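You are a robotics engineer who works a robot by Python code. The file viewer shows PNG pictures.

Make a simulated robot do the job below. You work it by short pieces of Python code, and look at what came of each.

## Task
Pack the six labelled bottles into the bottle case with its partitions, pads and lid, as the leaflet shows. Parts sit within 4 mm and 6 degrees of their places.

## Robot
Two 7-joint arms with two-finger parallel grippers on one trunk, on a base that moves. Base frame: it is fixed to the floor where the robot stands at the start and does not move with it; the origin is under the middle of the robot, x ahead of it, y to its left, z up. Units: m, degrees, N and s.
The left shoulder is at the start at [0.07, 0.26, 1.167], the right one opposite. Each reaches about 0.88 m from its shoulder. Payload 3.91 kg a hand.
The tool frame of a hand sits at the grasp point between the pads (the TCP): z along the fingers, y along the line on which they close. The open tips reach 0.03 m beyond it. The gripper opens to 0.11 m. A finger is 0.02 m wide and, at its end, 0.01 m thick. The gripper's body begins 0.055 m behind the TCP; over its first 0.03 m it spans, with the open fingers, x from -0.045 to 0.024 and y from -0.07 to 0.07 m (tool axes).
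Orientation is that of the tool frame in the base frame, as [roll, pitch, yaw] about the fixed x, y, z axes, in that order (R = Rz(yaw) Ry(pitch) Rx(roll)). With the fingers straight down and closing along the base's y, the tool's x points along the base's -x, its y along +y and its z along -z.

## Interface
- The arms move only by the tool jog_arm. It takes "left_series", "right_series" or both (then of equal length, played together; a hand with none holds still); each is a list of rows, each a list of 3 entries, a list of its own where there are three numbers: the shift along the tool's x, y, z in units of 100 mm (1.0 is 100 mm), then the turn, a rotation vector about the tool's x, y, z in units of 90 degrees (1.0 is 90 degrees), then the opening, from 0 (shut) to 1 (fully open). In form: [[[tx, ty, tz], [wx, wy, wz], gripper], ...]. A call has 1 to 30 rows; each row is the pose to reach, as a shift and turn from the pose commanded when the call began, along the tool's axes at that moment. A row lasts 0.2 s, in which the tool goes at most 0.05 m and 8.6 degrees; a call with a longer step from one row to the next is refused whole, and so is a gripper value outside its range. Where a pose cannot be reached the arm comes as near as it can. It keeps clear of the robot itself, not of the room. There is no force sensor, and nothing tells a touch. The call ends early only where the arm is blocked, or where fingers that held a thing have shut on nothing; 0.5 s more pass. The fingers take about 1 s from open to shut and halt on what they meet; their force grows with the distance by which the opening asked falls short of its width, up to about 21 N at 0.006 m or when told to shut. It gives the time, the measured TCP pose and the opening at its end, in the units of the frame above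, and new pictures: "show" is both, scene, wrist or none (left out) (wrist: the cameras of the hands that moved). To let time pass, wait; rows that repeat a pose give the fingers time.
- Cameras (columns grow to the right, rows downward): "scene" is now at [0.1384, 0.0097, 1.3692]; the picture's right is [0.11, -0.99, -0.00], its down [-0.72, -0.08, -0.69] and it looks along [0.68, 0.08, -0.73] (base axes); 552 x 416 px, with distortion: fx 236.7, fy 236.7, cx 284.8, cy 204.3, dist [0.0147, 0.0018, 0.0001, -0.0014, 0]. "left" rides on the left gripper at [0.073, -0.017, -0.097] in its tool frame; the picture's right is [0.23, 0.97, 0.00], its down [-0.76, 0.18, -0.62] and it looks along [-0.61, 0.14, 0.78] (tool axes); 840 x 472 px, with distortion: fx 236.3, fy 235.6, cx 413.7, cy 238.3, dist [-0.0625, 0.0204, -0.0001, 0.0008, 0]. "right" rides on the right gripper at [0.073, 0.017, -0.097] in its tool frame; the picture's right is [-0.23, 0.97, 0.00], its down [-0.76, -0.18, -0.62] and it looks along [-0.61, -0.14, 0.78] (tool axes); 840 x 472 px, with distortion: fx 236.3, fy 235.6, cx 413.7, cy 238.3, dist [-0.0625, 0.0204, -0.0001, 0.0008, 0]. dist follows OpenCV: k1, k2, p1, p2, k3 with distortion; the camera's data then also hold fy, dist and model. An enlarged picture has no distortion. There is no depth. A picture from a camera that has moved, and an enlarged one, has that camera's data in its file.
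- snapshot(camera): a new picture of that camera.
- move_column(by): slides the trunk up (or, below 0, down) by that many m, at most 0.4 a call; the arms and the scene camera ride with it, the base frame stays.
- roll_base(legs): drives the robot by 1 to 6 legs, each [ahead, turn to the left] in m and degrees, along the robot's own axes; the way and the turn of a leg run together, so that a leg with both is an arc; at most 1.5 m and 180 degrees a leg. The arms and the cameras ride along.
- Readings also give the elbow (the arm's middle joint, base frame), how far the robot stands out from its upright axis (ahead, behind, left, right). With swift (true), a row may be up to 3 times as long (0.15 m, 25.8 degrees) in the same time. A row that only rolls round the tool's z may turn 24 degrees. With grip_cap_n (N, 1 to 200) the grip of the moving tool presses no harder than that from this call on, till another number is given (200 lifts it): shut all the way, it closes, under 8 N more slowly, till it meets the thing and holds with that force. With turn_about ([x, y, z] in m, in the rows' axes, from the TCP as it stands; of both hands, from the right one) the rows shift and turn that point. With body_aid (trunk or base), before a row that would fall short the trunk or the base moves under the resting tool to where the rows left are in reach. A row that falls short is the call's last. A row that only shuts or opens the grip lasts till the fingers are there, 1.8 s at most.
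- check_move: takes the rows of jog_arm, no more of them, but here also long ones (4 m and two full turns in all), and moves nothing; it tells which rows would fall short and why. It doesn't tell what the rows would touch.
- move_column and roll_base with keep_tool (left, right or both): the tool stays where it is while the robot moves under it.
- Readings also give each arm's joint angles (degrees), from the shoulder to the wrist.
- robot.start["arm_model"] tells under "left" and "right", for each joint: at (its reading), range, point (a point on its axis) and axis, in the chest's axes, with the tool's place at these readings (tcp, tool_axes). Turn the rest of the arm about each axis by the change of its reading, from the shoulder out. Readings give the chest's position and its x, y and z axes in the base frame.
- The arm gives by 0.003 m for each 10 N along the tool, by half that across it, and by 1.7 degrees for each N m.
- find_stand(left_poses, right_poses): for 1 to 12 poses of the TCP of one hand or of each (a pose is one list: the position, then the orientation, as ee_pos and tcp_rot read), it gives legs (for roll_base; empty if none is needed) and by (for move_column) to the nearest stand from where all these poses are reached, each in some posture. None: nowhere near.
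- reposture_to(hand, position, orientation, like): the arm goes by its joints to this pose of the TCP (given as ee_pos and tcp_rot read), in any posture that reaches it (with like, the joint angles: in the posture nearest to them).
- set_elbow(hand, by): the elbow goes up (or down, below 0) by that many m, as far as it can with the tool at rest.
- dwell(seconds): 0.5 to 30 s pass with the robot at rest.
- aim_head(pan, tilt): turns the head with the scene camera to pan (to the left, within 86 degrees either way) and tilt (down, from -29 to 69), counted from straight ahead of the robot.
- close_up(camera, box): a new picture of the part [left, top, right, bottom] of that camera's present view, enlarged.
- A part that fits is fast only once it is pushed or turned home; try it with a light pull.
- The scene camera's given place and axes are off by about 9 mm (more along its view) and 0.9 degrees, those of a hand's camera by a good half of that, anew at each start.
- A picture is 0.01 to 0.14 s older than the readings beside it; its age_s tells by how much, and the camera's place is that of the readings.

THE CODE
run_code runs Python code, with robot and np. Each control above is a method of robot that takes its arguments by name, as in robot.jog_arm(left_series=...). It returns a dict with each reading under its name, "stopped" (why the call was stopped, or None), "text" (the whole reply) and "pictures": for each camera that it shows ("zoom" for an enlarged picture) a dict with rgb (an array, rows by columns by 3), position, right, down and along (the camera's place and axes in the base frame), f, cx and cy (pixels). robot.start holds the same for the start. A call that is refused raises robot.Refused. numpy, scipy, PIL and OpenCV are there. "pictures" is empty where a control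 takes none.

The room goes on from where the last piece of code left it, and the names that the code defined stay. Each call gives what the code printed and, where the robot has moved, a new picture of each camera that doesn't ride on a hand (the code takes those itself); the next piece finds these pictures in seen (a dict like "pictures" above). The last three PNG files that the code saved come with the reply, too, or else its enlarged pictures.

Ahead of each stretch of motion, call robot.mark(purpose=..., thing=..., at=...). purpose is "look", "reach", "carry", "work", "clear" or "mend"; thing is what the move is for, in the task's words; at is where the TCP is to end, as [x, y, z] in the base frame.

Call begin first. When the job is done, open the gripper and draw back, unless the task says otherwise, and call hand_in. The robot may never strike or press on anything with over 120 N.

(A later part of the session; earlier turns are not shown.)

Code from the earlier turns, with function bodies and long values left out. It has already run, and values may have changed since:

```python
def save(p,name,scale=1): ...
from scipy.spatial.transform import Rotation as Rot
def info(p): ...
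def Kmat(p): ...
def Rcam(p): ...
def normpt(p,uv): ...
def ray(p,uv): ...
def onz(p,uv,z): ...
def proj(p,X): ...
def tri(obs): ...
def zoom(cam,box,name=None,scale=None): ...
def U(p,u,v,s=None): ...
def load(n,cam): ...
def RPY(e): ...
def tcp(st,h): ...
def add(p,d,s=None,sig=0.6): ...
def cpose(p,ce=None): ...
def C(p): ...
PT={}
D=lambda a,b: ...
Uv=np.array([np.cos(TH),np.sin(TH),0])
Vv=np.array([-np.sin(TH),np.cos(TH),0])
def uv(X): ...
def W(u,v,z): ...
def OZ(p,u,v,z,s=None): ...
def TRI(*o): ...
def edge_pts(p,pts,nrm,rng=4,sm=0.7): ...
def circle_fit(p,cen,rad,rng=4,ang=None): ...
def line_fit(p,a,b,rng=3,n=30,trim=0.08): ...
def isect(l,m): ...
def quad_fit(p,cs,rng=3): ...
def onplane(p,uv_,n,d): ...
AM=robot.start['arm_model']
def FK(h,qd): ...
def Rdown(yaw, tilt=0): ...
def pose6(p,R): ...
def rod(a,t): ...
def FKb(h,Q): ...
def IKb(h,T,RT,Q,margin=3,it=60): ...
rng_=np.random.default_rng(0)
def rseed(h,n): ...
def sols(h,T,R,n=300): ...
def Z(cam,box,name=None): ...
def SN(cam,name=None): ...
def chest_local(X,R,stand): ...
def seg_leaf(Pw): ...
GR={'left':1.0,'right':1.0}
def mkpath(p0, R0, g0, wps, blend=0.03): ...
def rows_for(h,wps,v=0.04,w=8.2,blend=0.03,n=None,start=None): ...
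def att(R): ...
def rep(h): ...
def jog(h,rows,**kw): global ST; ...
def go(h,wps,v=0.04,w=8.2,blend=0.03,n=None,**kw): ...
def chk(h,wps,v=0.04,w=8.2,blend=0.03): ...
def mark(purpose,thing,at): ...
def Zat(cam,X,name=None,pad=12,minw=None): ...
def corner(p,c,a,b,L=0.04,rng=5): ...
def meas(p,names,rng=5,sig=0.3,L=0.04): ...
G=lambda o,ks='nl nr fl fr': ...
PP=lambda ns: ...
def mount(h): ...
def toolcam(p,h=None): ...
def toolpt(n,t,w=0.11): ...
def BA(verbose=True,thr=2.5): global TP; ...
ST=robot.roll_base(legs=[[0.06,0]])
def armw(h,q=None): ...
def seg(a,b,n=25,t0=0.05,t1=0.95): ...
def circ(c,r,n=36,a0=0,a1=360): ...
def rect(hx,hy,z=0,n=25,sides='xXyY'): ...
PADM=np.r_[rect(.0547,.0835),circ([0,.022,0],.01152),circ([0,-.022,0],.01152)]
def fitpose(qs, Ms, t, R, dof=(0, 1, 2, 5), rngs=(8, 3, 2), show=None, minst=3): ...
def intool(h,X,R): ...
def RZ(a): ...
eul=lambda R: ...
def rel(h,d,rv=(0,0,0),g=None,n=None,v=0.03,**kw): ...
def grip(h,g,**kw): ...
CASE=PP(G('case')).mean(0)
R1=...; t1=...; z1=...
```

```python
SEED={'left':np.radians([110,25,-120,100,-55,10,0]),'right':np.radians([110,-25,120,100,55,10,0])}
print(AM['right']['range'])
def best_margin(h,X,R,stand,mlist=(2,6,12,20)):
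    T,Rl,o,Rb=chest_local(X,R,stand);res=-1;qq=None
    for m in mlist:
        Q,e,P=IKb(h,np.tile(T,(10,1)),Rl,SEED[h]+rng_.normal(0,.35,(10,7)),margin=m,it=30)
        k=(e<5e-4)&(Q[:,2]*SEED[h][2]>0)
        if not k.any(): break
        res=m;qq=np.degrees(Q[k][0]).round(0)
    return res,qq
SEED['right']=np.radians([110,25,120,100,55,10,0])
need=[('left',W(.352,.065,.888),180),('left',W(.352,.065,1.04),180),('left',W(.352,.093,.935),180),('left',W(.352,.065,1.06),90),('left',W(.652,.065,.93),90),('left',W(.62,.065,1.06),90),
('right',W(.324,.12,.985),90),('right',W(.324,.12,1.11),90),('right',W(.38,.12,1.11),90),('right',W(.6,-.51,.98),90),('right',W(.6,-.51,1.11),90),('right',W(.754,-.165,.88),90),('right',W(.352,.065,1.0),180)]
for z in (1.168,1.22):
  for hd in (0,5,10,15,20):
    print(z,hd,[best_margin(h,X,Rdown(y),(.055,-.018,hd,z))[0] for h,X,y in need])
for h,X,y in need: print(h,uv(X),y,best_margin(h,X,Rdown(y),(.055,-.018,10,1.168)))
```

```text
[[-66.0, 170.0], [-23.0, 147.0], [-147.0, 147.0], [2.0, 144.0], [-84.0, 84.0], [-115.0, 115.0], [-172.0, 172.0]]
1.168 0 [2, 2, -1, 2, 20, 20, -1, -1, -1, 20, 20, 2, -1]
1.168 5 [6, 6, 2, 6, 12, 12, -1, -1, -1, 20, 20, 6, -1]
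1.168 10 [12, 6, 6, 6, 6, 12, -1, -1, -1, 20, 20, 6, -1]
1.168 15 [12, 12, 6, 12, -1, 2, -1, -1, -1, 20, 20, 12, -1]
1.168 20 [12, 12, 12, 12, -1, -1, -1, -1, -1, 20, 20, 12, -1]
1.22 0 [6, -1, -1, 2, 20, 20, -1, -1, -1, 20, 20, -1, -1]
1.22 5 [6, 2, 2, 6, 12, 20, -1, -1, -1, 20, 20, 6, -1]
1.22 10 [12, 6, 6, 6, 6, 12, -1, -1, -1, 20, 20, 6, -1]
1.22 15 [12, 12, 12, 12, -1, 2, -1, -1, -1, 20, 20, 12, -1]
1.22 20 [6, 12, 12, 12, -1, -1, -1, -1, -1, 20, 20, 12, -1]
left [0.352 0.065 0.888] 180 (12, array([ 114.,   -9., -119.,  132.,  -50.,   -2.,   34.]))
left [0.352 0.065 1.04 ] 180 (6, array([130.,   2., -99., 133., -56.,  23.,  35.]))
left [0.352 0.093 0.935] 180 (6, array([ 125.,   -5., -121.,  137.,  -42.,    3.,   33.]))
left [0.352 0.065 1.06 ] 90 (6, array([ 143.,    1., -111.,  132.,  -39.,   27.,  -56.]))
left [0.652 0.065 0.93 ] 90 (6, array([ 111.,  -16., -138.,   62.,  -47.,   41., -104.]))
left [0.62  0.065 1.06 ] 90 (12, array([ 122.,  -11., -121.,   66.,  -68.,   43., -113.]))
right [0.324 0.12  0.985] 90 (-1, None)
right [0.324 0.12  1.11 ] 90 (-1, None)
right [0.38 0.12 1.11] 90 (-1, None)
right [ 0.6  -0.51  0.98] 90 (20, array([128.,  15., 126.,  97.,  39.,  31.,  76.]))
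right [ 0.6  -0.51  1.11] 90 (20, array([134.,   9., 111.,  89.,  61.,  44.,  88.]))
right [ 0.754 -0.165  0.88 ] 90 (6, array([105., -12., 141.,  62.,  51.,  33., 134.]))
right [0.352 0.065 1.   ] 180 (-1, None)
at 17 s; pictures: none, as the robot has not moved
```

```python
for X,y in ((W(.352,.065,1.0),180),(W(.324,.12,.985),180),(W(.324,.12,1.11),180),(W(.38,.12,1.11),180),(W(.38,.12,.985),180)):
  for hd in (10,20):
    T,R,o,Rb=chest_local(X,Rdown(y),(.055,-.018,hd,1.168));A=sols('right',T,R);print(hd,T,y,len(A));print(A[::max(1,len(A)//4)].round(0))
```

```text
10 [ 0.3069  0.0302 -0.168 ] 180 50
[[ 109.   -8.  -85.  124.  -81.   17.   54.   42.  -18.   12.]
 [ 122.   -8.  -98.  125.  -61.   19.   55.   39.  -18.   19.]
 [ 136.  -12. -112.  125.  -39.   20.   57.   33.  -16.   25.]
 [ 145.  -16. -121.  125.  -24.   21.   58.   29.  -13.   28.]
 [ 151.  -20. -128.  125.  -12.   21.   60.   25.  -11.   29.]]
20 [ 0.3075 -0.0236 -0.168 ] 180 46
[[ 108.   -0.  -84.  133.  -81.   17.   66.   43.  -23.   12.]
 [ 111.    0.  -88.  133.  -76.   17.   66.   42.  -23.   14.]
 [ 126.   -2. -104.  133.  -54.   17.   66.   38.  -22.   22.]
 [ 145.  -10. -125.  133.  -23.   16.   65.   29.  -17.   29.]
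 [ 151.  -15. -132.  133.  -13.   16.   65.   26.  -14.   30.]]
10 [ 0.2889  0.0892 -0.183 ] 180 39
[[ 108.  -17.  -87.  114.  -81.   15.   54.   40.  -12.   11.]
 [ 111.  -17.  -89.  115.  -77.   16.   54.   40.  -12.   12.]
 [ 125.  -18. -101.  116.  -55.   20.   57.   36.  -11.   20.]
 [ 133.  -20. -108.  117.  -42.   21.   60.   33.  -10.   23.]
 [ 133.  -20. -108.  117.  -42.   21.   60.   33.  -10.   23.]]
20 [ 0.3     0.0377 -0.183 ] 180 41
[[ 107.  -10.  -86.  124.  -81.   14.   65.   42.  -17.   11.]
 [ 111.  -10.  -90.  124.  -76.   15.   65.   41.  -17.   13.]
 [ 125.  -11. -104.  125.  -53.   17.   67.   37.  -16.   21.]
 [ 143.  -18. -120.  125.  -25.   19.   70.   30.  -12.   27.]
 [ 146.  -20. -124.  125.  -19.   19.   70.   28.  -11.   28.]]
10 [ 0.2889  0.0892 -0.058 ] 180 47
[[ 125.  -13.  -77.  109.  -81.   33.   49.   36.  -14.   21.]
 [ 125.  -13.  -78.  109.  -81.   33.   49.   36.  -15.   21.]
 [ 139.  -11.  -93.  111.  -56.   39.   54.   31.  -16.   28.]
 [ 150.  -12. -105.  113.  -36.   41.   59.   26.  -15.   31.]
 [ 162.  -16. -118.  113.  -13.   43.   65.   20.  -13.   33.]]
20 [ 0.3     0.0377 -0.058 ] 180 46
[[ 123.   -5.  -77.  118.  -81.   33.   60.   38.  -19.   21.]
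 [ 132.   -4.  -87.  119.  -66.   36.   62.   35.  -20.   25.]
 [ 140.   -4.  -96.  120.  -52.   38.   64.   31.  -20.   29.]
 [ 159.   -9. -118.  121.  -19.   40.   69.   22.  -17.   34.]
 [ 166.  -14. -127.  121.   -4.   40.   72.   17.  -15.   35.]]
10 [ 0.344   0.0795 -0.058 ] 180 44
[[ 124.  -10.  -84.  103.  -81.   33.   37.   37.  -16.   21.]
 [ 126.  -10.  -86.  103.  -78.   34.   38.   37.  -17.   22.]
 [ 139.  -10. -102.  106.  -53.   41.   44.   31.  -17.   28.]
 [ 152.  -13. -116.  108.  -28.   44.   52.   25.  -15.   31.]]
20 [ 0.3526  0.0185 -0.058 ] 180 55
[[ 123.   -1.  -83.  113.  -81.   33.   48.   38.  -22.   21.]
 [ 125.   -0.  -85.  113.  -79.   33.   49.   38.  -23.   22.]
 [ 134.   -0.  -97.  114.  -62.   37.   51.   34.  -23.   26.]
 [ 145.   -2. -111.  116.  -42.   40.   55.   29.  -21.   30.]
 [ 164.  -14. -137.  117.   -2.   42.   64.   19.  -15.   34.]]
10 [ 0.344   0.0795 -0.183 ] 180 56
[[ 107.  -13.  -90.  108.  -81.   15.   42.   42.  -15.   11.]
 [ 113.  -13.  -96.  109.  -72.   18.   44.   40.  -15.   14.]
 [ 131.  -17. -114.  111.  -43.   24.   50.   35.  -12.   22.]
 [ 138.  -20. -121.  112.  -29.   26.   53.   31.  -11.   25.]]
20 [ 0.3526  0.0185 -0.183 ] 180 70
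[[ 107.   -4.  -90.  118.  -81.   14.   53.   43.  -21.   11.]
 [ 109.   -4.  -92.  119.  -78.   15.   53.   43.  -21.   12.]
 [ 117.   -4. -101.  119.  -65.   17.   55.   41.  -20.   17.]
 [ 132.   -9. -118.  120.  -41.   20.   58.   35.  -17.   23.]
 [ 147.  -20. -136.  121.  -11.   22.   63.   28.  -11.   28.]]
at 17 s; pictures: none, as the robot has not moved
```

```python
SEED['right']=np.radians([120,15,-110,100,-55,20,20])
need=[('left',W(.352,.065,.888),180),('left',W(.352,.065,1.04),180),('left',W(.352,.093,.935),180),('left',W(.352,.065,1.06),90),('left',W(.652,.065,.93),90),('left',W(.62,.065,1.06),90),
('right',W(.324,.12,.985),225),('right',W(.324,.12,1.11),225),('right',W(.38,.12,1.11),135),('right',W(.6,-.51,.98),180),('right',W(.6,-.51,1.11),180),('right',W(.515,-.513,1.11),180),('right',W(.511,-.352,1.11),180),('right',W(.511,-.352,.98),180),('right',W(.754,-.165,.88),90),('right',W(.754,-.165,.88),270),('right',W(.352,.065,1.0),180),('right',W(.652,.065,.93),90)]
for z in (1.168,1.22):
  for hd in (5,10,15):
    print(z,hd,[best_margin(h,X,Rdown(y),(.055,-.018,hd,z))[0] for h,X,y in need])
for h,X,y in need[6:]: print(h,uv(X),y,best_margin(h,X,Rdown(y),(.055,-.018,10,1.168)))
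```

```text
1.168 5 [6, 6, 2, 6, 12, 12, 2, 6, 6, 6, -1, -1, 6, 12, 12, 12, 6, 6]
1.168 10 [12, 6, 6, 6, 6, 12, 2, 6, 12, 2, -1, -1, 6, 6, 12, 12, 12, 12]
1.168 15 [12, 12, 6, 12, -1, 2, 6, 12, 12, -1, -1, -1, -1, 2, 12, 12, 12, 20]
1.22 5 [6, 2, 2, 6, 12, 20, -1, 2, 6, 12, 2, -1, 12, 12, 12, 12, 6, 6]
1.22 10 [12, 6, 6, 6, 6, 12, 2, 6, 12, 6, -1, -1, 6, 12, 20, 20, 12, 12]
1.22 15 [12, 12, 12, 12, -1, 2, 6, 12, 12, 2, -1, -1, 2, 6, 20, 20, 12, 20]
right [0.324 0.12  0.985] 225 (2, array([121., -18., -98., 116., -61.,  19.,  11.]))
right [0.324 0.12  1.11 ] 225 (6, array([144., -11., -98., 112., -47.,  40.,  11.]))
right [0.38 0.12 1.11] 135 (12, array([137.,  -9., -99., 106., -58.,  39.,  88.]))
right [ 0.6  -0.51  0.98] 180 (2, array([ 136.,   64., -145.,   91.,  -78.,   18.,  -60.]))
right [ 0.6  -0.51  1.11] 180 (-1, None)
right [ 0.515 -0.513  1.11 ] 180 (-1, None)
right [ 0.511 -0.352  1.11 ] 180 (6, array([ 158.,   52., -141.,  123.,  -78.,   34.,  -23.]))
right [ 0.511 -0.352  0.98 ] 180 (6, array([ 135.,   60., -134.,  129.,  -75.,   14.,  -17.]))
right [ 0.754 -0.165  0.88 ] 90 (12, array([  99.,   16., -125.,   56.,  -67.,   25.,   53.]))
right [ 0.754 -0.165  0.88 ] 270 (12, array([ 103.,   14., -135.,   60.,  -58.,   31., -120.]))
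right [0.352 0.065 1.   ] 180 (12, array([ 134.,  -11., -111.,  125.,  -42.,   20.,   57.]))
right [0.652 0.065 0.93 ] 90 (12, array([ 104.,   -6., -116.,   61.,  -72.,   25.,   78.]))
at 17 s; pictures: none, as the robot has not moved
```

```python
need2=[('right',W(.324,.122,.985),225),('right',W(.324,.122,1.115),225),('right',W(.6,-.51,1.03),200),('right',W(.517,-.513,.98),200),('right',W(.517,-.513,1.03),200),('right',W(.511,-.352,1.10),180),('right',W(.754,-.165,.88),90),('right',W(.45,-.2,1.11),180)]
for z in (1.2,1.25,1.3):
  for hd in (5,8,11):
    print(z,hd,[best_margin(h,X,Rdown(y),(.055,-.018,hd,z),(1,3,5,8,12))[0] for h,X,y in need2])
```

```text
1.2 5 [-1, 5, 5, 5, 1, 8, 12, 8]
1.2 8 [3, 8, 5, 1, -1, 8, 12, 5]
1.2 11 [5, 8, 1, -1, -1, 5, 12, 3]
1.25 5 [-1, 3, 8, 8, 5, 12, 12, 5]
1.25 8 [1, 5, 8, 5, 1, 8, 12, 3]
1.25 11 [3, 8, 5, 3, -1, 8, 12, 1]
1.3 5 [-1, 1, 12, 12, 8, 12, 5, 5]
1.3 8 [1, 3, 12, 12, 5, 12, 12, 1]
1.3 11 [3, 5, 8, 8, 3, 8, 12, -1]
at 17 s; pictures: none, as the robot has not moved
```

```python
for T in ([.53,-.34,-.01],[.55,-.32,-.01],[.52,-.36,-.04]):
    A=sols('right',T,RZ(180)@np.diag([-1.,1,-1]));A=A[A[:,2]<0];print(T);print(A[::max(1,len(A)//4)].round(0))
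TURN=27
base=np.array([0.058,-0.001,0])
pre=base+RZ(-TURN)@(CASE*[1,1,0]+[0,0,1.05]-base);print(uv(pre))
wp=[(W(.74,.20,1.01),Rdown(180)),(W(.70,.02,1.04),Rdown(175)),(pre,Rdown(180-TURN))]
chk('left',wp,blend=0.07)
```

```text
[0.53, -0.34, -0.01]
[[ 140.   31. -131.   90.  -81.   41.  -44.   30.  -44.   25.]
 [ 140.   31. -131.   90.  -81.   41.  -44.   30.  -44.   25.]
 [ 141.   31. -133.   90.  -79.   42.  -43.   30.  -43.   25.]
 [ 144.   29. -139.   91.  -74.   44.  -42.   29.  -43.   26.]
 [ 146.   27. -144.   92.  -68.   47.  -39.   28.  -42.   27.]]
[0.55, -0.32, -0.01]
[[ 138.   27. -131.   85.  -81.   42.  -45.   32.  -41.   24.]
 [ 138.   27. -131.   85.  -81.   42.  -45.   32.  -41.   24.]
 [ 138.   27. -131.   85.  -80.   43.  -45.   32.  -41.   24.]
 [ 141.   26. -137.   86.  -74.   45.  -42.   31.  -40.   26.]
 [ 143.   23. -144.   88.  -66.   48.  -39.   30.  -39.   27.]]
[0.52, -0.36, -0.04]
[[ 138.   37. -129.   94.  -81.   36.  -43.   30.  -47.   22.]
 [ 138.   37. -130.   94.  -81.   36.  -43.   30.  -47.   22.]
 [ 139.   36. -132.   95.  -79.   37.  -42.   29.  -46.   23.]
 [ 144.   32. -142.   97.  -69.   41.  -39.   28.  -45.   25.]
 [ 145.   32. -144.   97.  -67.   42.  -38.   28.  -44.   26.]]
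[ 0.3574 -0.0787  1.05  ]
17 rows: every row is in reach
at 17 s; pictures: scene
```

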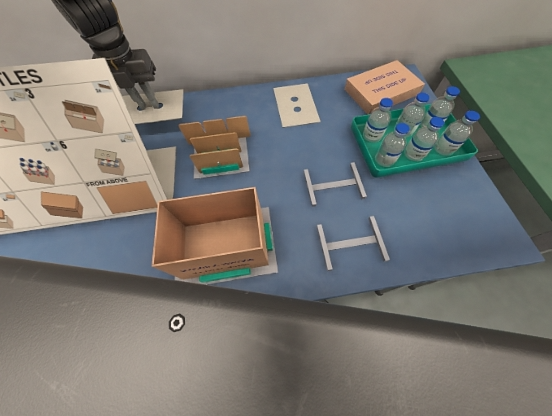

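```python
go('left',wp,blend=0.07)
ST=robot.roll_base(legs=[[0,TURN]]);print(ST['robot x, y, heading'],ST['chest position'],ST['stopped']);rep('left');rep('right')
z1=Z('left',[200,50,700,331])
t1,R1=fitpose(toolcam(z1),PADM,[0,0,0.028],np.eye(3),dof=range(6));print(t1,eul(R1))
SN('left','a.png');
```

```text
left uvz [ 0.3584 -0.0794  1.0511] yaw,lean [153.3   -0.31   0.05] w 0.0204 q [128.2, 3.6, -94.8, 133.4, -60.4, 25.7, 35.8] chest z 1.167 t 20.6 
[0.0628, -0.0023, 27.1] [0.0604, -0.0004, 1.1678] None
left uvz [0.3521 0.064  1.05  ] yaw,lean [-179.7   -0.3    0.2] w 0.0204 q [128.1, 3.6, -94.9, 133.4, -60.5, 25.6, 35.8] chest z 1.1678 t 22.6 
right uvz [ 0.502  -0.4786  1.1717] yaw,lean [ 9.6 -0.   0. ] w 0.1099 q [155.5, 0.8, 117.0, 110.9, 35.4, 51.2, 148.2] chest z 1.1678 t 22.6 
  inliers 95 / 142 rms 0.23
[0.0001 0.0002 0.0271] [ 0.32 -0.14 -0.05]
at 23 s; pictures: scene, a.png
```

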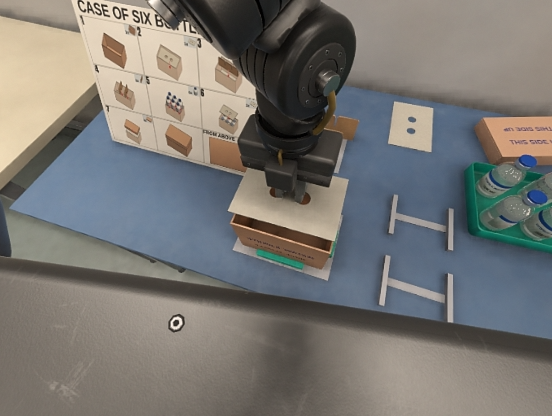

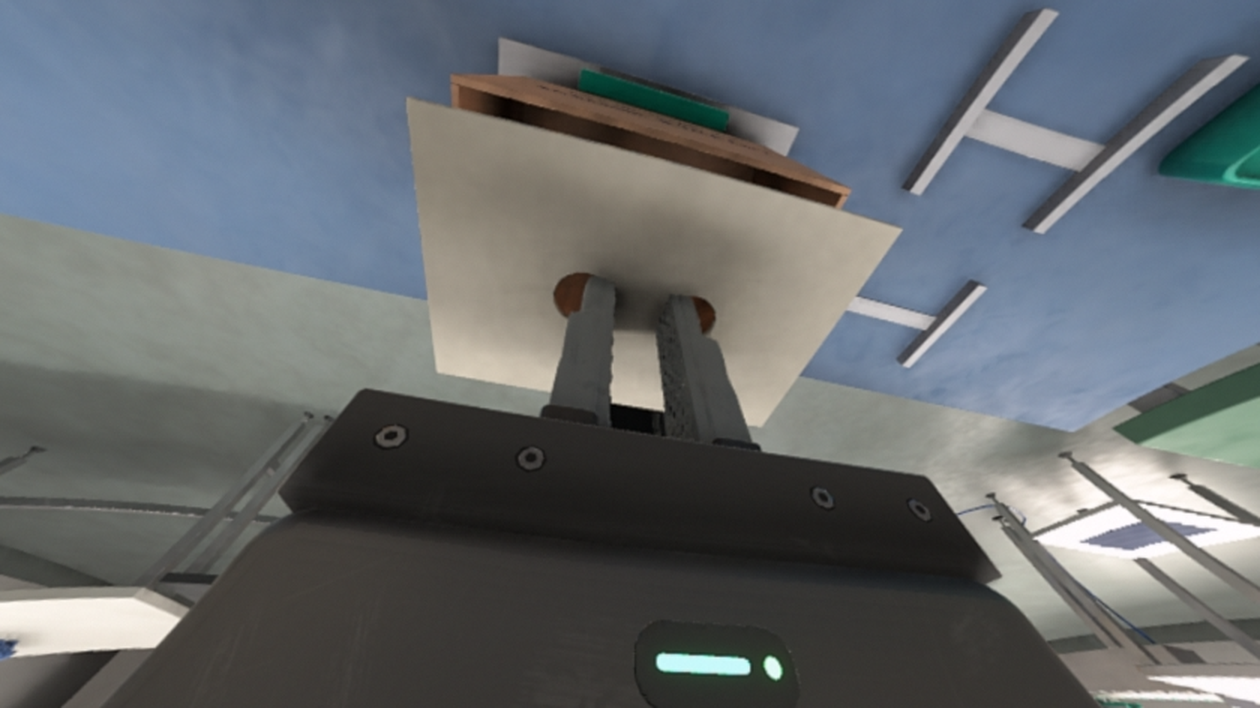

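```python
Z('scene',[70,0,250,165],'a.png')
zs=Zat('scene',np.r_[PP(G('case')),PP(['fix_nl','fix_nr'])],'b.png',pad=8)
z1=Z('left',[230,15,650,251],'c.png')
PADH=np.r_[rect(.0547,.0835,0,sides='xyY'),rect(.0547,.0835,0.0025,sides='X'),circ([0,.022,0],.01152,18,0,100),circ([0,-.022,0],.01152,24,200,360)]
t1,R1=fitpose(toolcam(z1),PADH,[-0.0004,0,0.0273],np.eye(3),dof=range(6),rngs=(3,2,2));print(t1,eul(R1))
q=C(z1);print((proj(q,PP(['case_fl','case_fr','fix_fr']))+.5)*1.5-.5)
print((proj(C(zs),PP(['case_nl','case_nr','fix_nl','fix_nr']))+.5)*2-.5)
```

```text
inliers 85 / 108 rms 0.22
[-0.0002  0.      0.0272] [ 0.09 -0.04 -0.1 ]
[[ 218.7372  114.1659]
 [1004.0006  345.685 ]
 [ 902.9171  225.008 ]]
[[176.6813 411.5192]
 [832.855  610.2732]
 [193.9156 584.5984]
 [814.1768 785.0344]]
at 23 s; pictures: a.png, b.png, c.png
```

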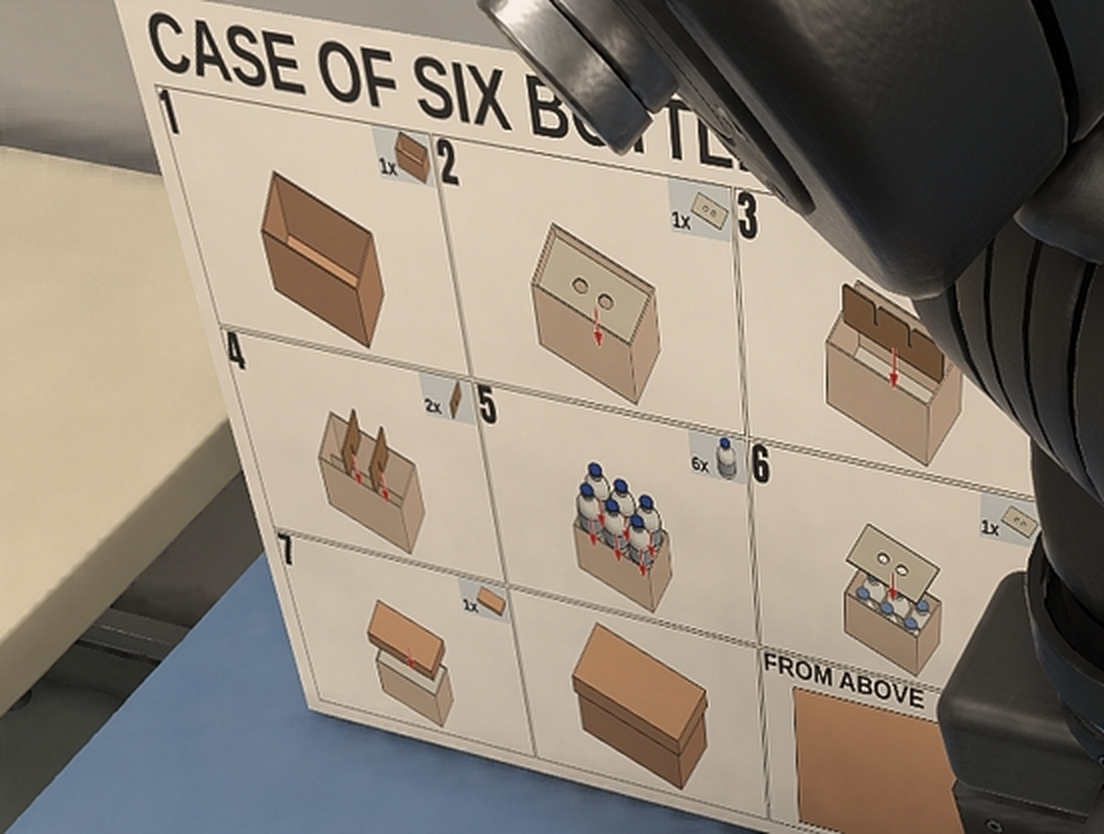

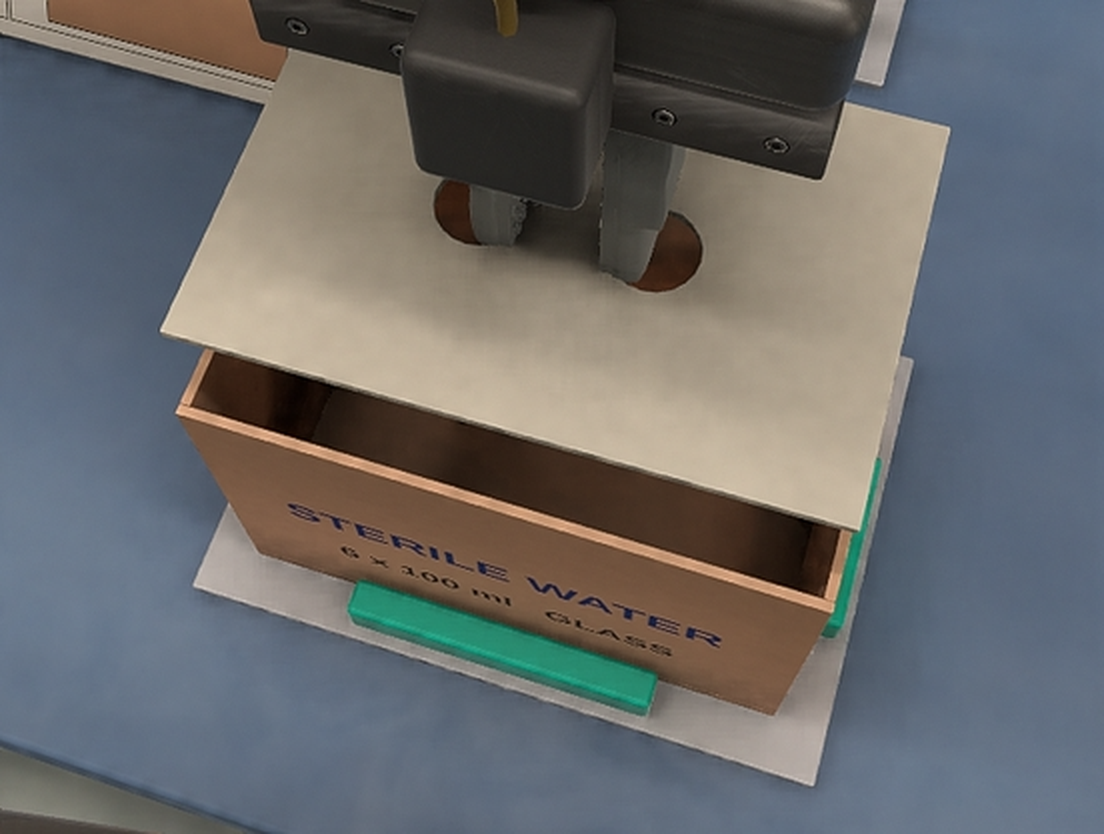

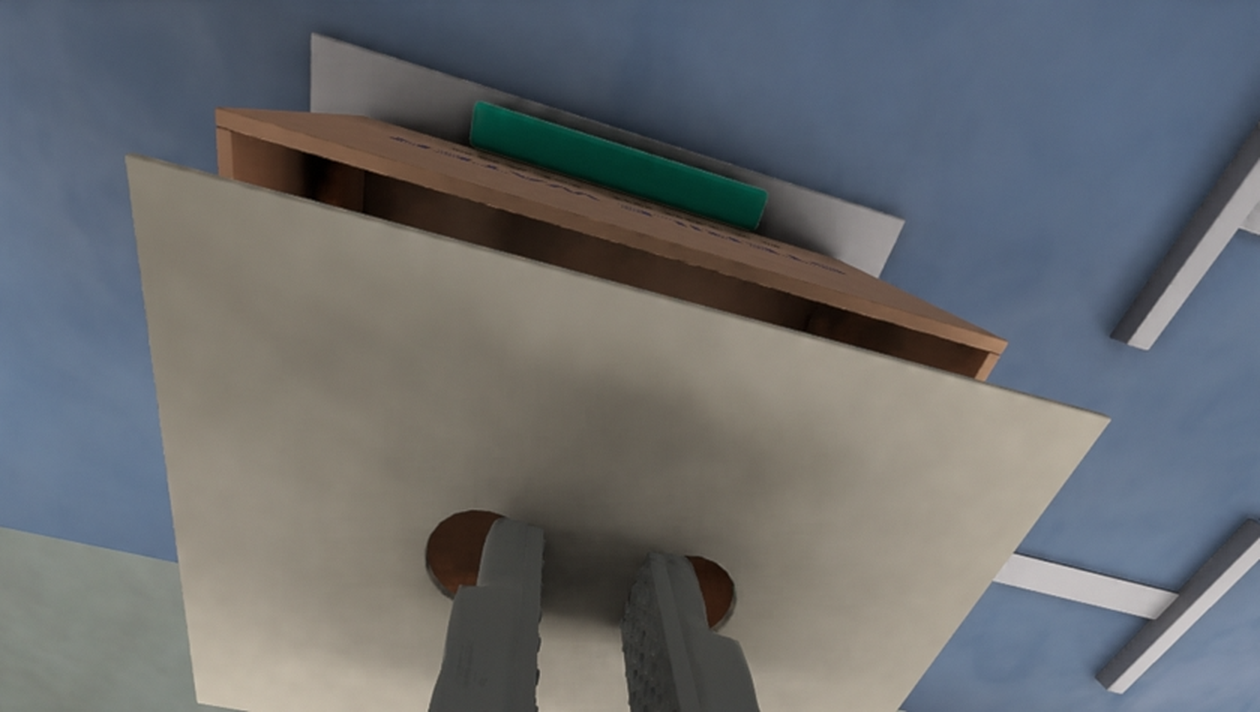

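```python
add(z1,dict(case_fl=(216,108),case_fr=(1008,342),fix_fr=(905,221)));add(zs,dict(case_nl=(176,412),case_nr=(832,613),fix_nl=(193,585),fix_nr=(814,785)))
BA(False)
CASE=PP(G('case')).mean(0);d=PT['case_nl']+PT['case_fl']-PT['case_nr']-PT['case_fr'];yawC=np.degrees(np.arctan2(-d@Uv,d@Vv));print(uv(CASE),yawC)
o='case';print(o,D(o+'_nl',o+'_nr'),D(o+'_fl',o+'_fr'),D(o+'_nl',o+'_fl'),D(o+'_nr',o+'_fr'))
HX,HY,WT=0.0586,0.0875,0.0029
def rimpart(x0,x1,side):
    M=[rect(HX,HY,sides=side),rect(HX-WT,HY-WT,sides=side)]
    for y in (HY,-HY,HY-WT,WT-HY): M.append(seg([x0,y,0],[x1,y,0],10))
    return np.concatenate(M)
t,R=intool('left',CASE,Rdown(180+yawC));print('by readings',t,eul(R))
tc,Rc=fitpose(toolcam(z1),rimpart(.046,.055,'X'),t,R,rngs=(3,2,2));print('hand cam',tc,eul(Rc))
q=toolcam(zs,'left')
ta,Ra=fitpose(q,rimpart(-.04,-.055,'x'),t,R,rngs=(2,2,2));tb,Rb_=fitpose(q,PADM,t1,R1,rngs=(3,2,2));print('scene case',ta,eul(Ra),'pad',tb,eul(Rb_))
```

```text
rms 0.7100998540040101 view noise 0.030398460141214768 0.0003257475997170555
scene [-0.15 -1.06  0.35] [ 1.9 -5.6 -1.2] +- [0.05 0.05 0.05] [0.5 0.5 0.6]
left [-0.07 -0.45 -0.31] [-5.2  0.8  0.6] +- [0.05 0.05 0.05] [0.1 0.3 0.5]
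right [ 0.63 -0.18  0.12] [-4.2 -1.2  9.3] +- [0.08 0.06 0.06] [0.1 0.3 0.5]
TP [ 0.0093  0.0559  0.0299  0.0232  0.046   0.0252 -0.0643]
big H2_lf right [582.  78.] [-0.5 -2.6]
big padL_fr scene [457. 114.] [-3.3 -0.3]
big padL_fr left [668.  42.] [-0.3  2.8]
[0.3521 0.0652 0.9769] -0.13643333385054496
case 0.175 0.1749 0.1171 0.1173
by readings [ 0.0003 -0.001   0.0731] [-0.2   0.3   0.44]
  inliers 71 / 82 rms 0.21
hand cam [-0.     -0.0014  0.0735] [-0.2   0.3   0.52]
  inliers 90 / 90 rms 0.11
  inliers 111 / 125 rms 0.23
scene case [-0.0005 -0.0011  0.0721] [-0.2   0.3   0.48] pad [ 0.     -0.0002  0.0269] [ 0.09 -0.04 -0.27]
at 23 s; pictures: none, as the robot has not moved
```

```python
def align(h,t_obj,R_obj,t_tar,R_tar,up=0,**kw):
    dR=R_tar@R_obj.T;d=t_tar-R_tar[:,2]*up-dR@t_obj;print('move',d,eul(dR));return rel(h,d,Rot.from_matrix(dR).as_rotvec(degrees=True),**kw)
tp=np.array([-0.0001,0,0.0272]);Rp=RZ(-0.15)
align('left',tp,Rp,tc+[-0.0001,0.0002,0],Rc,up=0.007,v=0.02)
def padcase(h,zrim,show=None):
    z1=Z(h,[210,30,670,289] if h=='left' else [160,30,620,289]);zs=Zat('scene',PP(G('case')),pad=8)
    t,R=intool(h,CASE,Rdown(180+yawC))
    t1,R1=fitpose(toolcam(z1),PADH,tp,Rp,dof=(0,1,5),rngs=(2,2,2));tc,Rc=fitpose(toolcam(z1),rect(HX,HY,sides='XyY'),t,R,rngs=(3,2,2),show='a')
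    print('hand: pad',t1,eul(R1),'case',tc,eul(Rc))
    q=toolcam(zs,h);ta,Ra=fitpose(q,np.r_[rect(HX,HY,sides='xyY')],t,R,rngs=(2,2,2));tb,Rb_=fitpose(q,rect(.0547,.0835,sides='xyY'),tp,Rp,rngs=(2,2,2));save(zs,'b.png',2)
    print('scene: pad',tb,eul(Rb_),'case',ta,eul(Ra));return t1,R1,tc,Rc
t1,R1,tc,Rc=padcase('left',0.034)
```

```text
move [-0.0002 -0.0013  0.0393] [-0.2   0.3   0.67]
left uvz [0.3531 0.0659 1.0087] yaw,lean [179.8   0.2  -0.3] w 0.0204 q [123.2, 1.5, -98.1, 135.5, -60.8, 17.7, 36.7] chest z 1.1669 t 23.7 
  inliers 113 / 131 rms 0.32
  inliers 73 / 75 rms 0.19
hand: pad [-0.0004 -0.0002  0.0272] [ 0.    0.   -0.09] case [-0.0004  0.0011  0.033 ] [ 0.3  -0.2  -0.01]
  inliers 67 / 70 rms 0.15
  inliers 50 / 70 rms 0.21
scene: pad [-0.0021 -0.0007  0.0236] [ 0.   0.  -0.1] case [-0.0022  0.0005  0.031 ] [ 0.3  -0.2  -0.02]
at 24 s; pictures: scene, a.png, b.png
```

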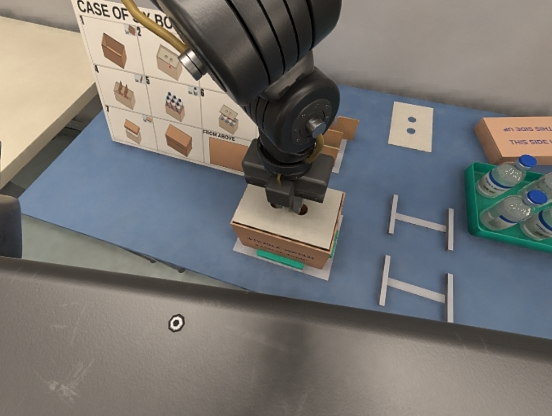

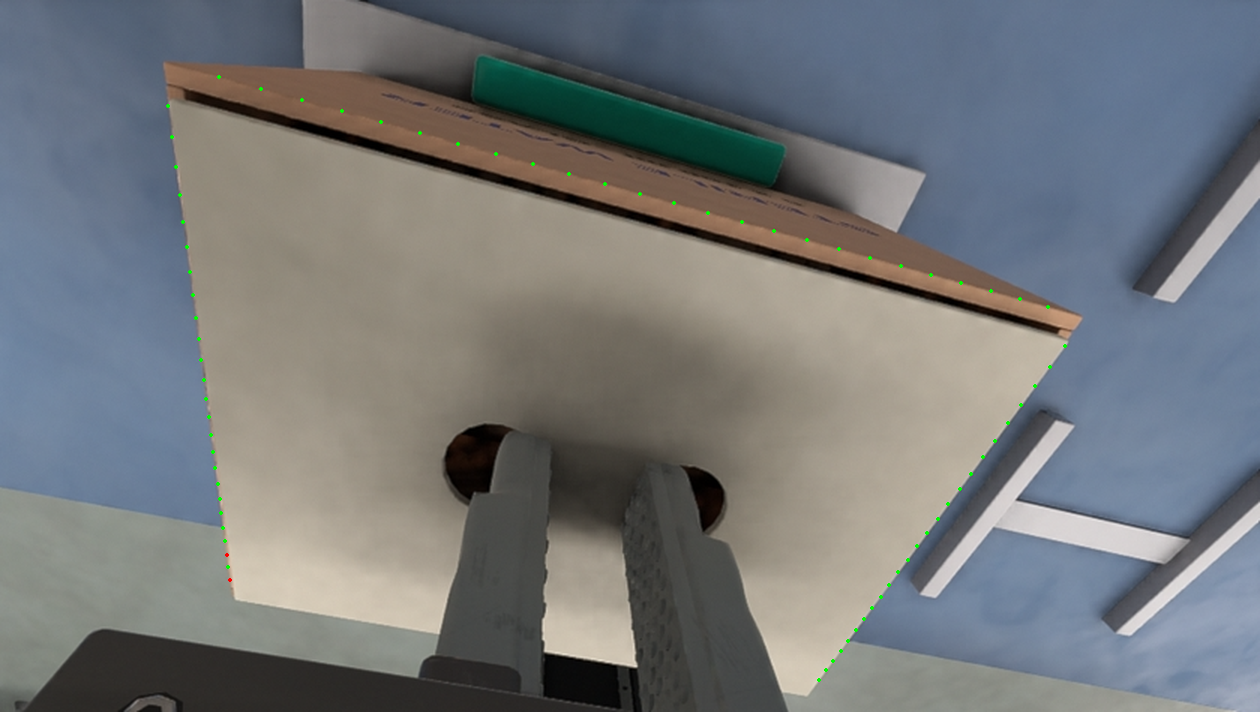

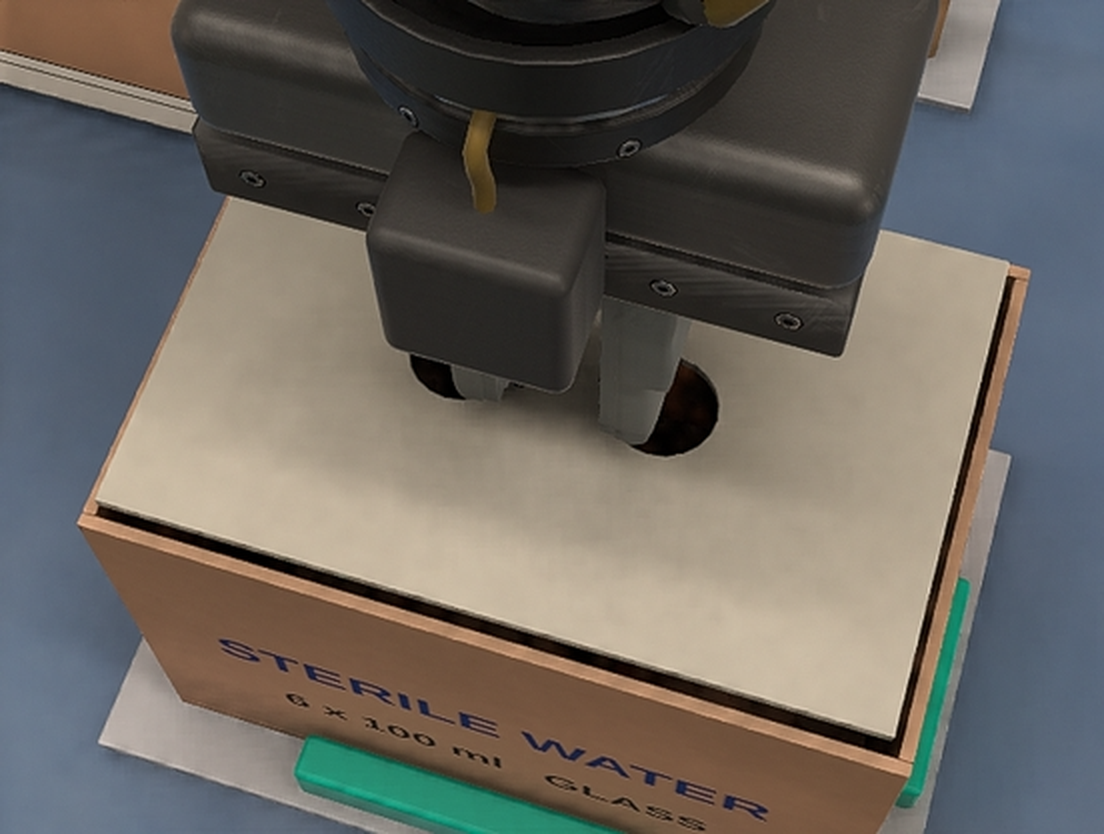

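```python
def casecorners(h,x0=.0565,show=None):
    z1=Z(h,[210,30,670,289] if h=='left' else [160,30,620,289]);t,R=intool(h,CASE,Rdown(180+yawC))
    M=np.r_[rect(HX,HY,sides='X'),rect(HX-WT,HY-WT,sides='X'),seg([x0-.003,HY,0],[HX,HY,0],10),seg([x0-.003,-HY,0],[HX,-HY,0],10)]
    print('readings',t);return fitpose(toolcam(z1),M,t,R,rngs=(4,2,2),show=show)
tc,Rc=casecorners('left');print(tc,eul(Rc))
zs=Zat('scene',PP(G('case')),pad=8);q=toolcam(zs,'left')
M=np.r_[rect(HX,HY,sides='x'),rect(HX-WT,HY-WT,sides='x'),rect(HX,HY,sides='Y'),seg([-.05,-HY,0],[-HX,-HY,0],15)]
ta,Ra=fitpose(q,M,tc,Rc,rngs=(3,2,2));tb,Rb_=fitpose(q,rect(.0547,.0835,sides='xyY'),tp,Rp,dof=(0,1,5),rngs=(2,2,2));print(ta,eul(Ra),tb,eul(Rb_))
```

```text
readings [-0.0012  0.0005  0.0318]
  inliers 66 / 70 rms 0.26
[-0.0004  0.0009  0.0334] [ 0.3  -0.2   0.02]
  inliers 88 / 90 rms 0.13
  inliers 38 / 71 rms 0.17
[-0.0022  0.0005  0.031 ] [ 0.3  -0.2  -0.02] [-0.0009 -0.0005  0.0272] [ 0.   0.  -0.1]
at 24 s; pictures: 100_zoom.png, 102_zoom.png
```

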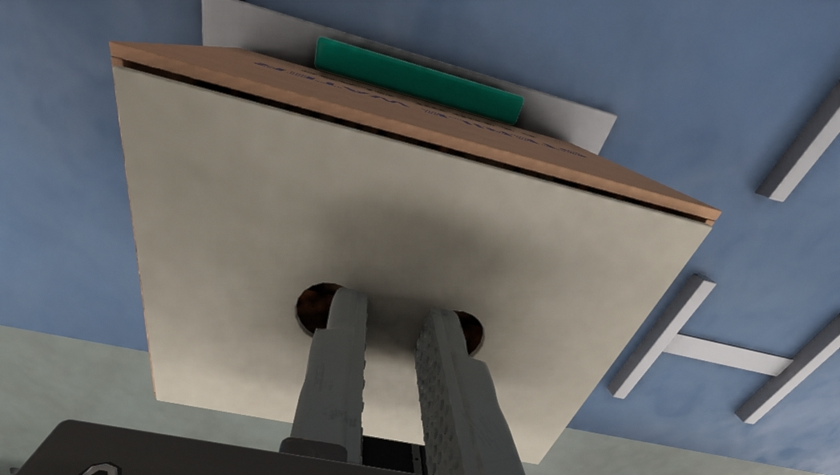

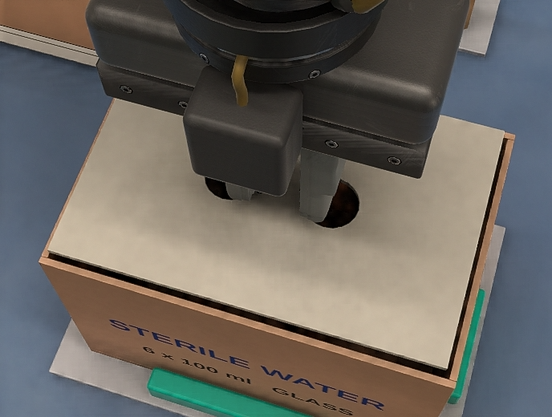

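```python
def steps(h,L,g=None,**kw):
    rows=[[[float(x)/100 for x in r[:3]],[float(x)/90 for x in (r[3:6] if len(r)>3 else (0,0,0))],float(r[6] if len(r)>6 else (GR[h] if g is None else g))] for r in L];return jog(h,rows,**kw)
steps('left',[(-.05,1.2,.5,.2,-.15,.05),(-.05,1.2,1.5,.2,-.15,.05),(-.05,1.2,4,.2,-.15,.05),(-.07,1.15,9,.2,-.15,.05),(-.1,1.1,16,.2,-.15,.05)])
tc,Rc=casecorners('left',x0=0.0,show='a');print(tc,eul(Rc))
z1=Z('left',[210,30,670,289])
HOL=np.r_[circ([0,.022,0],.01152,18,0,100),circ([0,-.022,0],.01152,24,200,360)]
t1,R1=fitpose(toolcam(z1),np.r_[HOL,rect(.0547,.0835,sides='xyY')],tp,Rp,dof=range(6),rngs=(3,2,2),show='b');print(t1,eul(R1))
```

```text
left uvz [0.3516 0.0636 0.9945] yaw,lean [179.9   0.1   0.3] w 0.0204 q [121.3, -0.1, -99.4, 135.4, -61.1, 15.4, 37.1] chest z 1.1669 t 25.2 
readings [ 0.0004 -0.0015  0.0176]
  inliers 69 / 70 rms 0.24
[ 0.0002 -0.0006  0.0179] [-0.3  -0.1  -0.08]
  inliers 105 / 107 rms 0.17
[-0.0007 -0.      0.0274] [-0.   -0.04 -0.12]
at 25 s; pictures: scene, a.png, b.png
```

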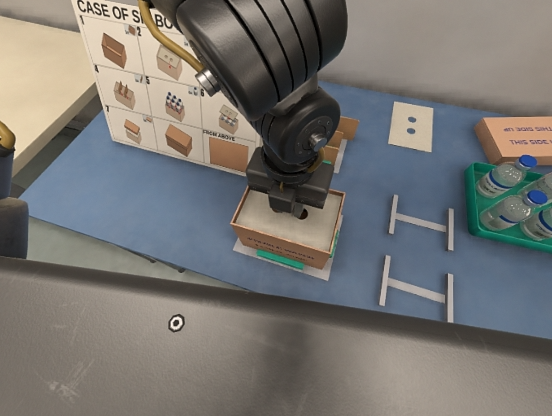

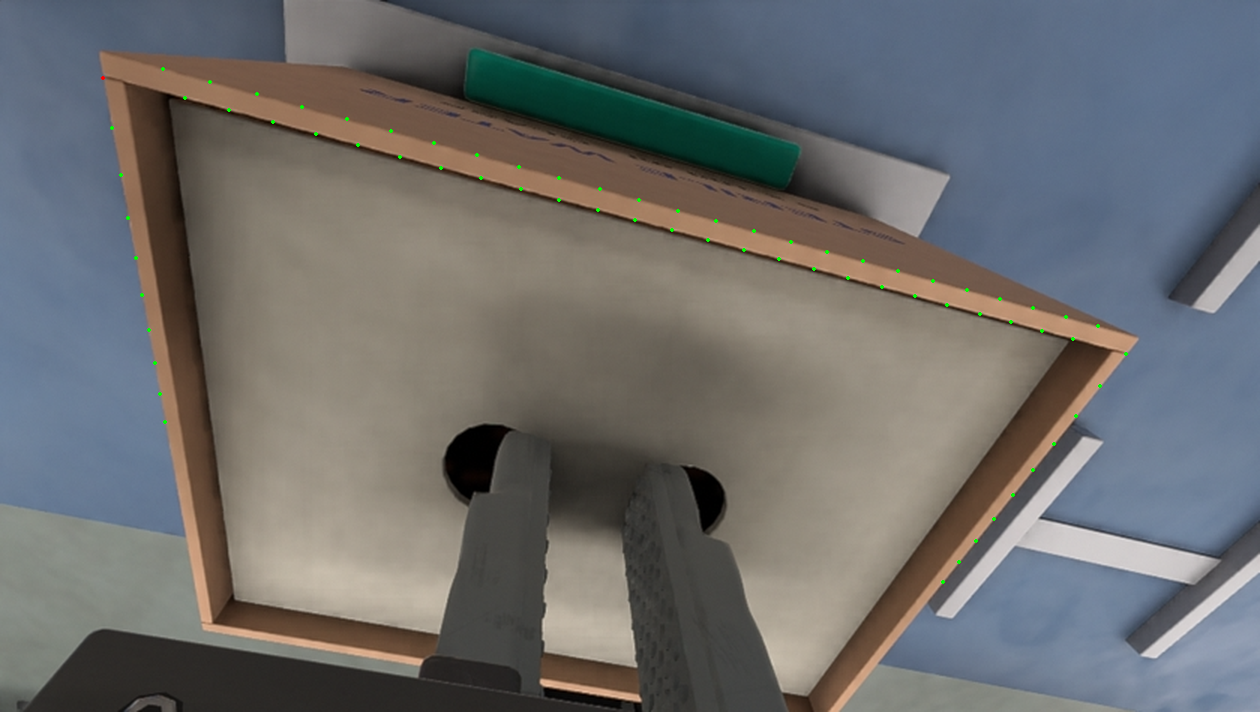

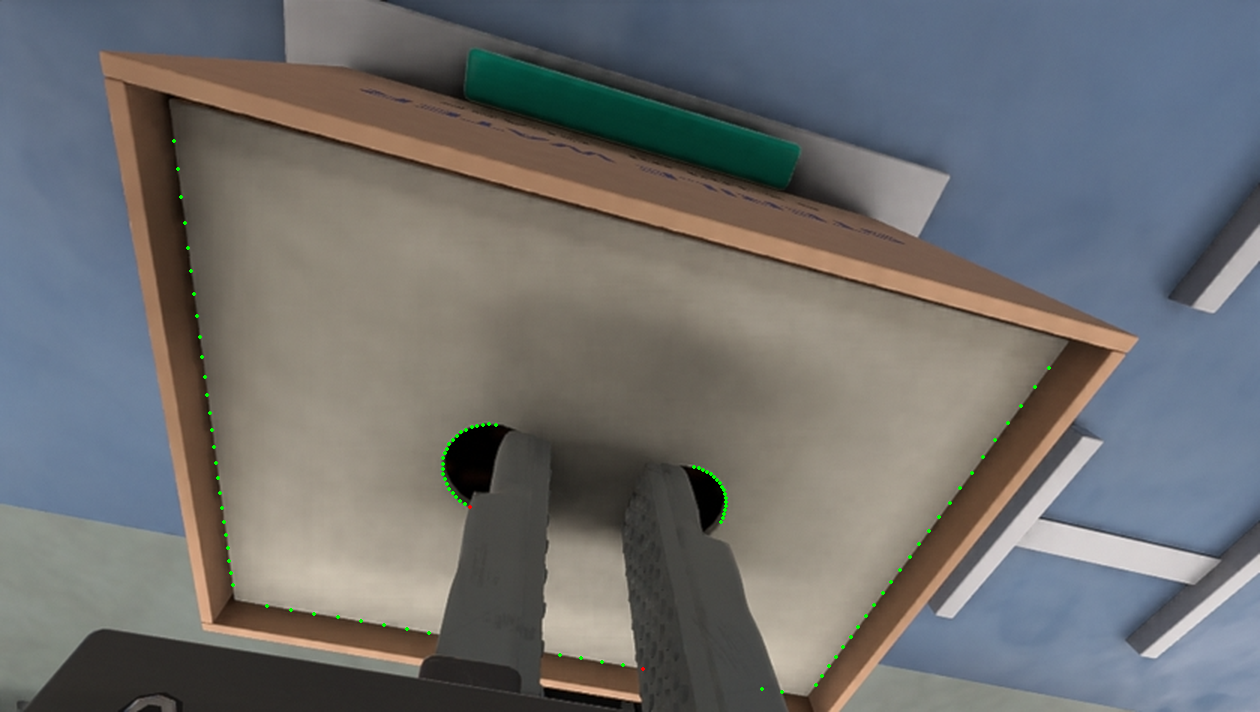

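```python
rel('left',[0.0004,-0.0004,0.063],v=0.02)
def padin(h,show=None):
    s=SN(h);t,R=intool(h,CASE,Rdown(180+yawC));print('readings',t)
    tc,Rc=fitpose(toolcam(s),np.r_[rect(HX,HY,sides='XyY'),rect(HX-WT,HY-WT,sides='XyY')],t,R,rngs=(3,2,2),show='a');print('case',tc,eul(Rc))
    z1=Z(h,[210,30,670,289] if h=='left' else [160,30,620,289])
    t1,R1=fitpose(toolcam(z1),np.r_[HOL,rect(.0547,.0835,sides='xyY')],tp,Rp,dof=range(6),rngs=(3,2,2),show='b');print('pad',t1,eul(R1))
padin('left')
```

```text
left uvz [0.3531 0.0641 0.9321] yaw,lean [179.9   0.1   0.3] w 0.0204 q [113.4, -3.8, -106.5, 134.6, -61.3, 4.7, 36.5] chest z 1.1668 t 26.6 
readings [-0.001  -0.0014 -0.0448]
  inliers 101 / 118 rms 0.28
case [-0.0002 -0.0016 -0.0447] [-0.3  -0.1  -0.08]
  inliers 95 / 99 rms 0.19
pad [-0.0007 -0.0001  0.0274] [-0.03  0.   -0.1 ]
at 27 s; pictures: scene, a.png, b.png
```

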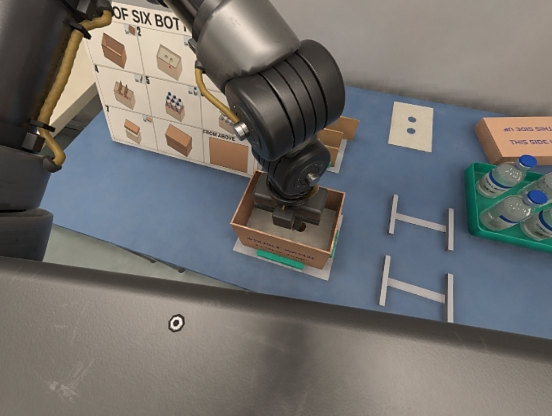

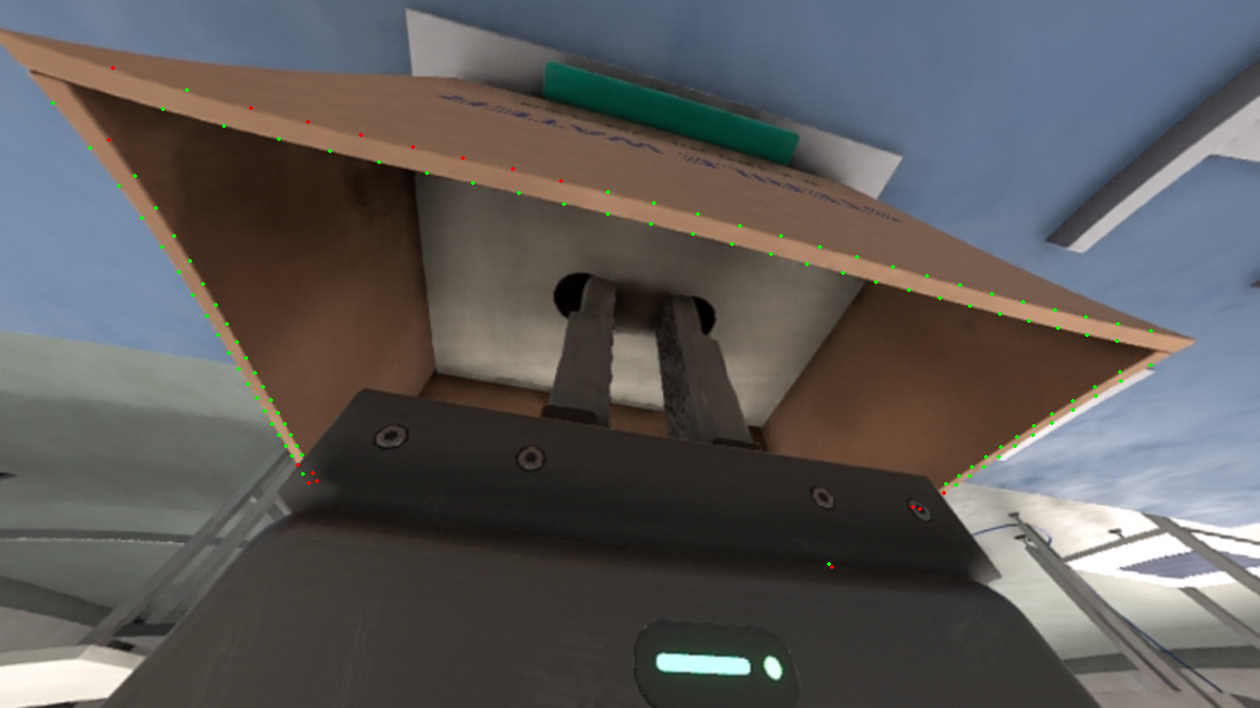

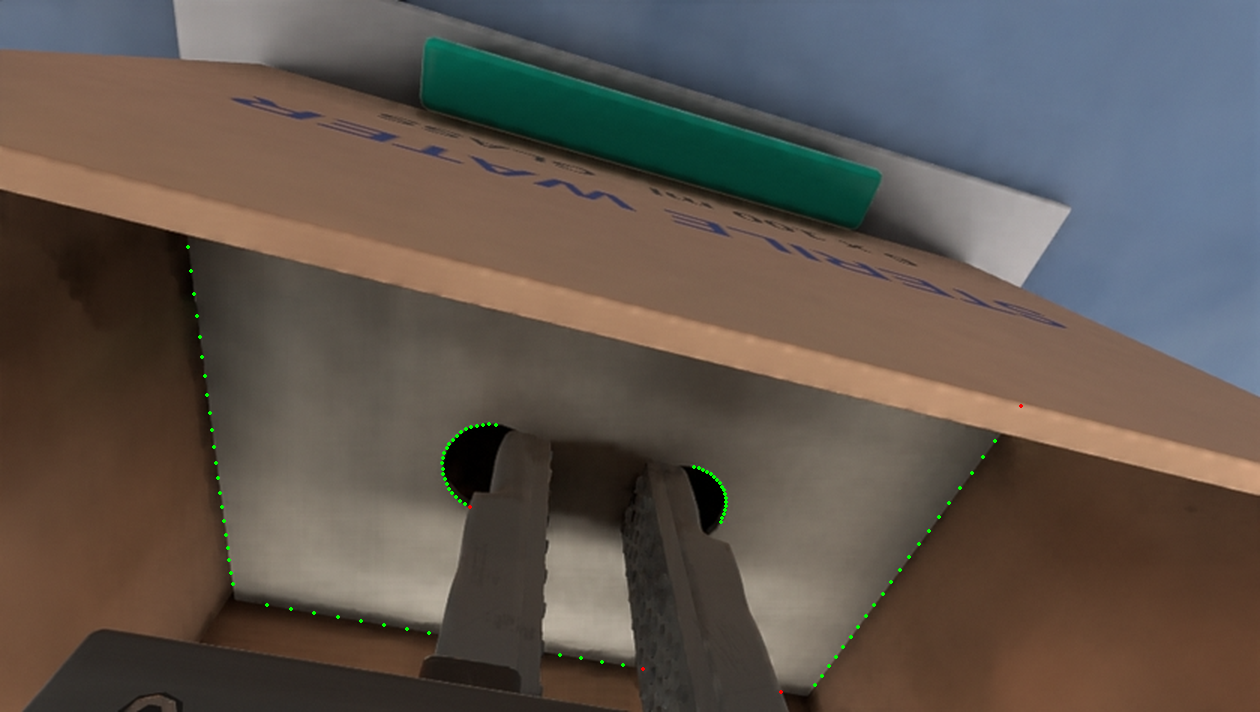

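```python
steps('left',[(.2,-.8,4),(.2,-1.,14),(.1,-1,26),(0,-1,36),(0,-1,42),(0,-1,44.3)])
SN('left','a.png');Zat('scene',PP(G('case')),'b.png');
```

```text
left uvz [0.3523 0.0653 0.8885] yaw,lean [179.9   0.1   0.2] w 0.0204 q [107.1, -5.5, -111.3, 132.8, -61.9, -2.3, 34.9] chest z 1.1668 t 28.1
at 28 s; pictures: scene, a.png, b.png
```

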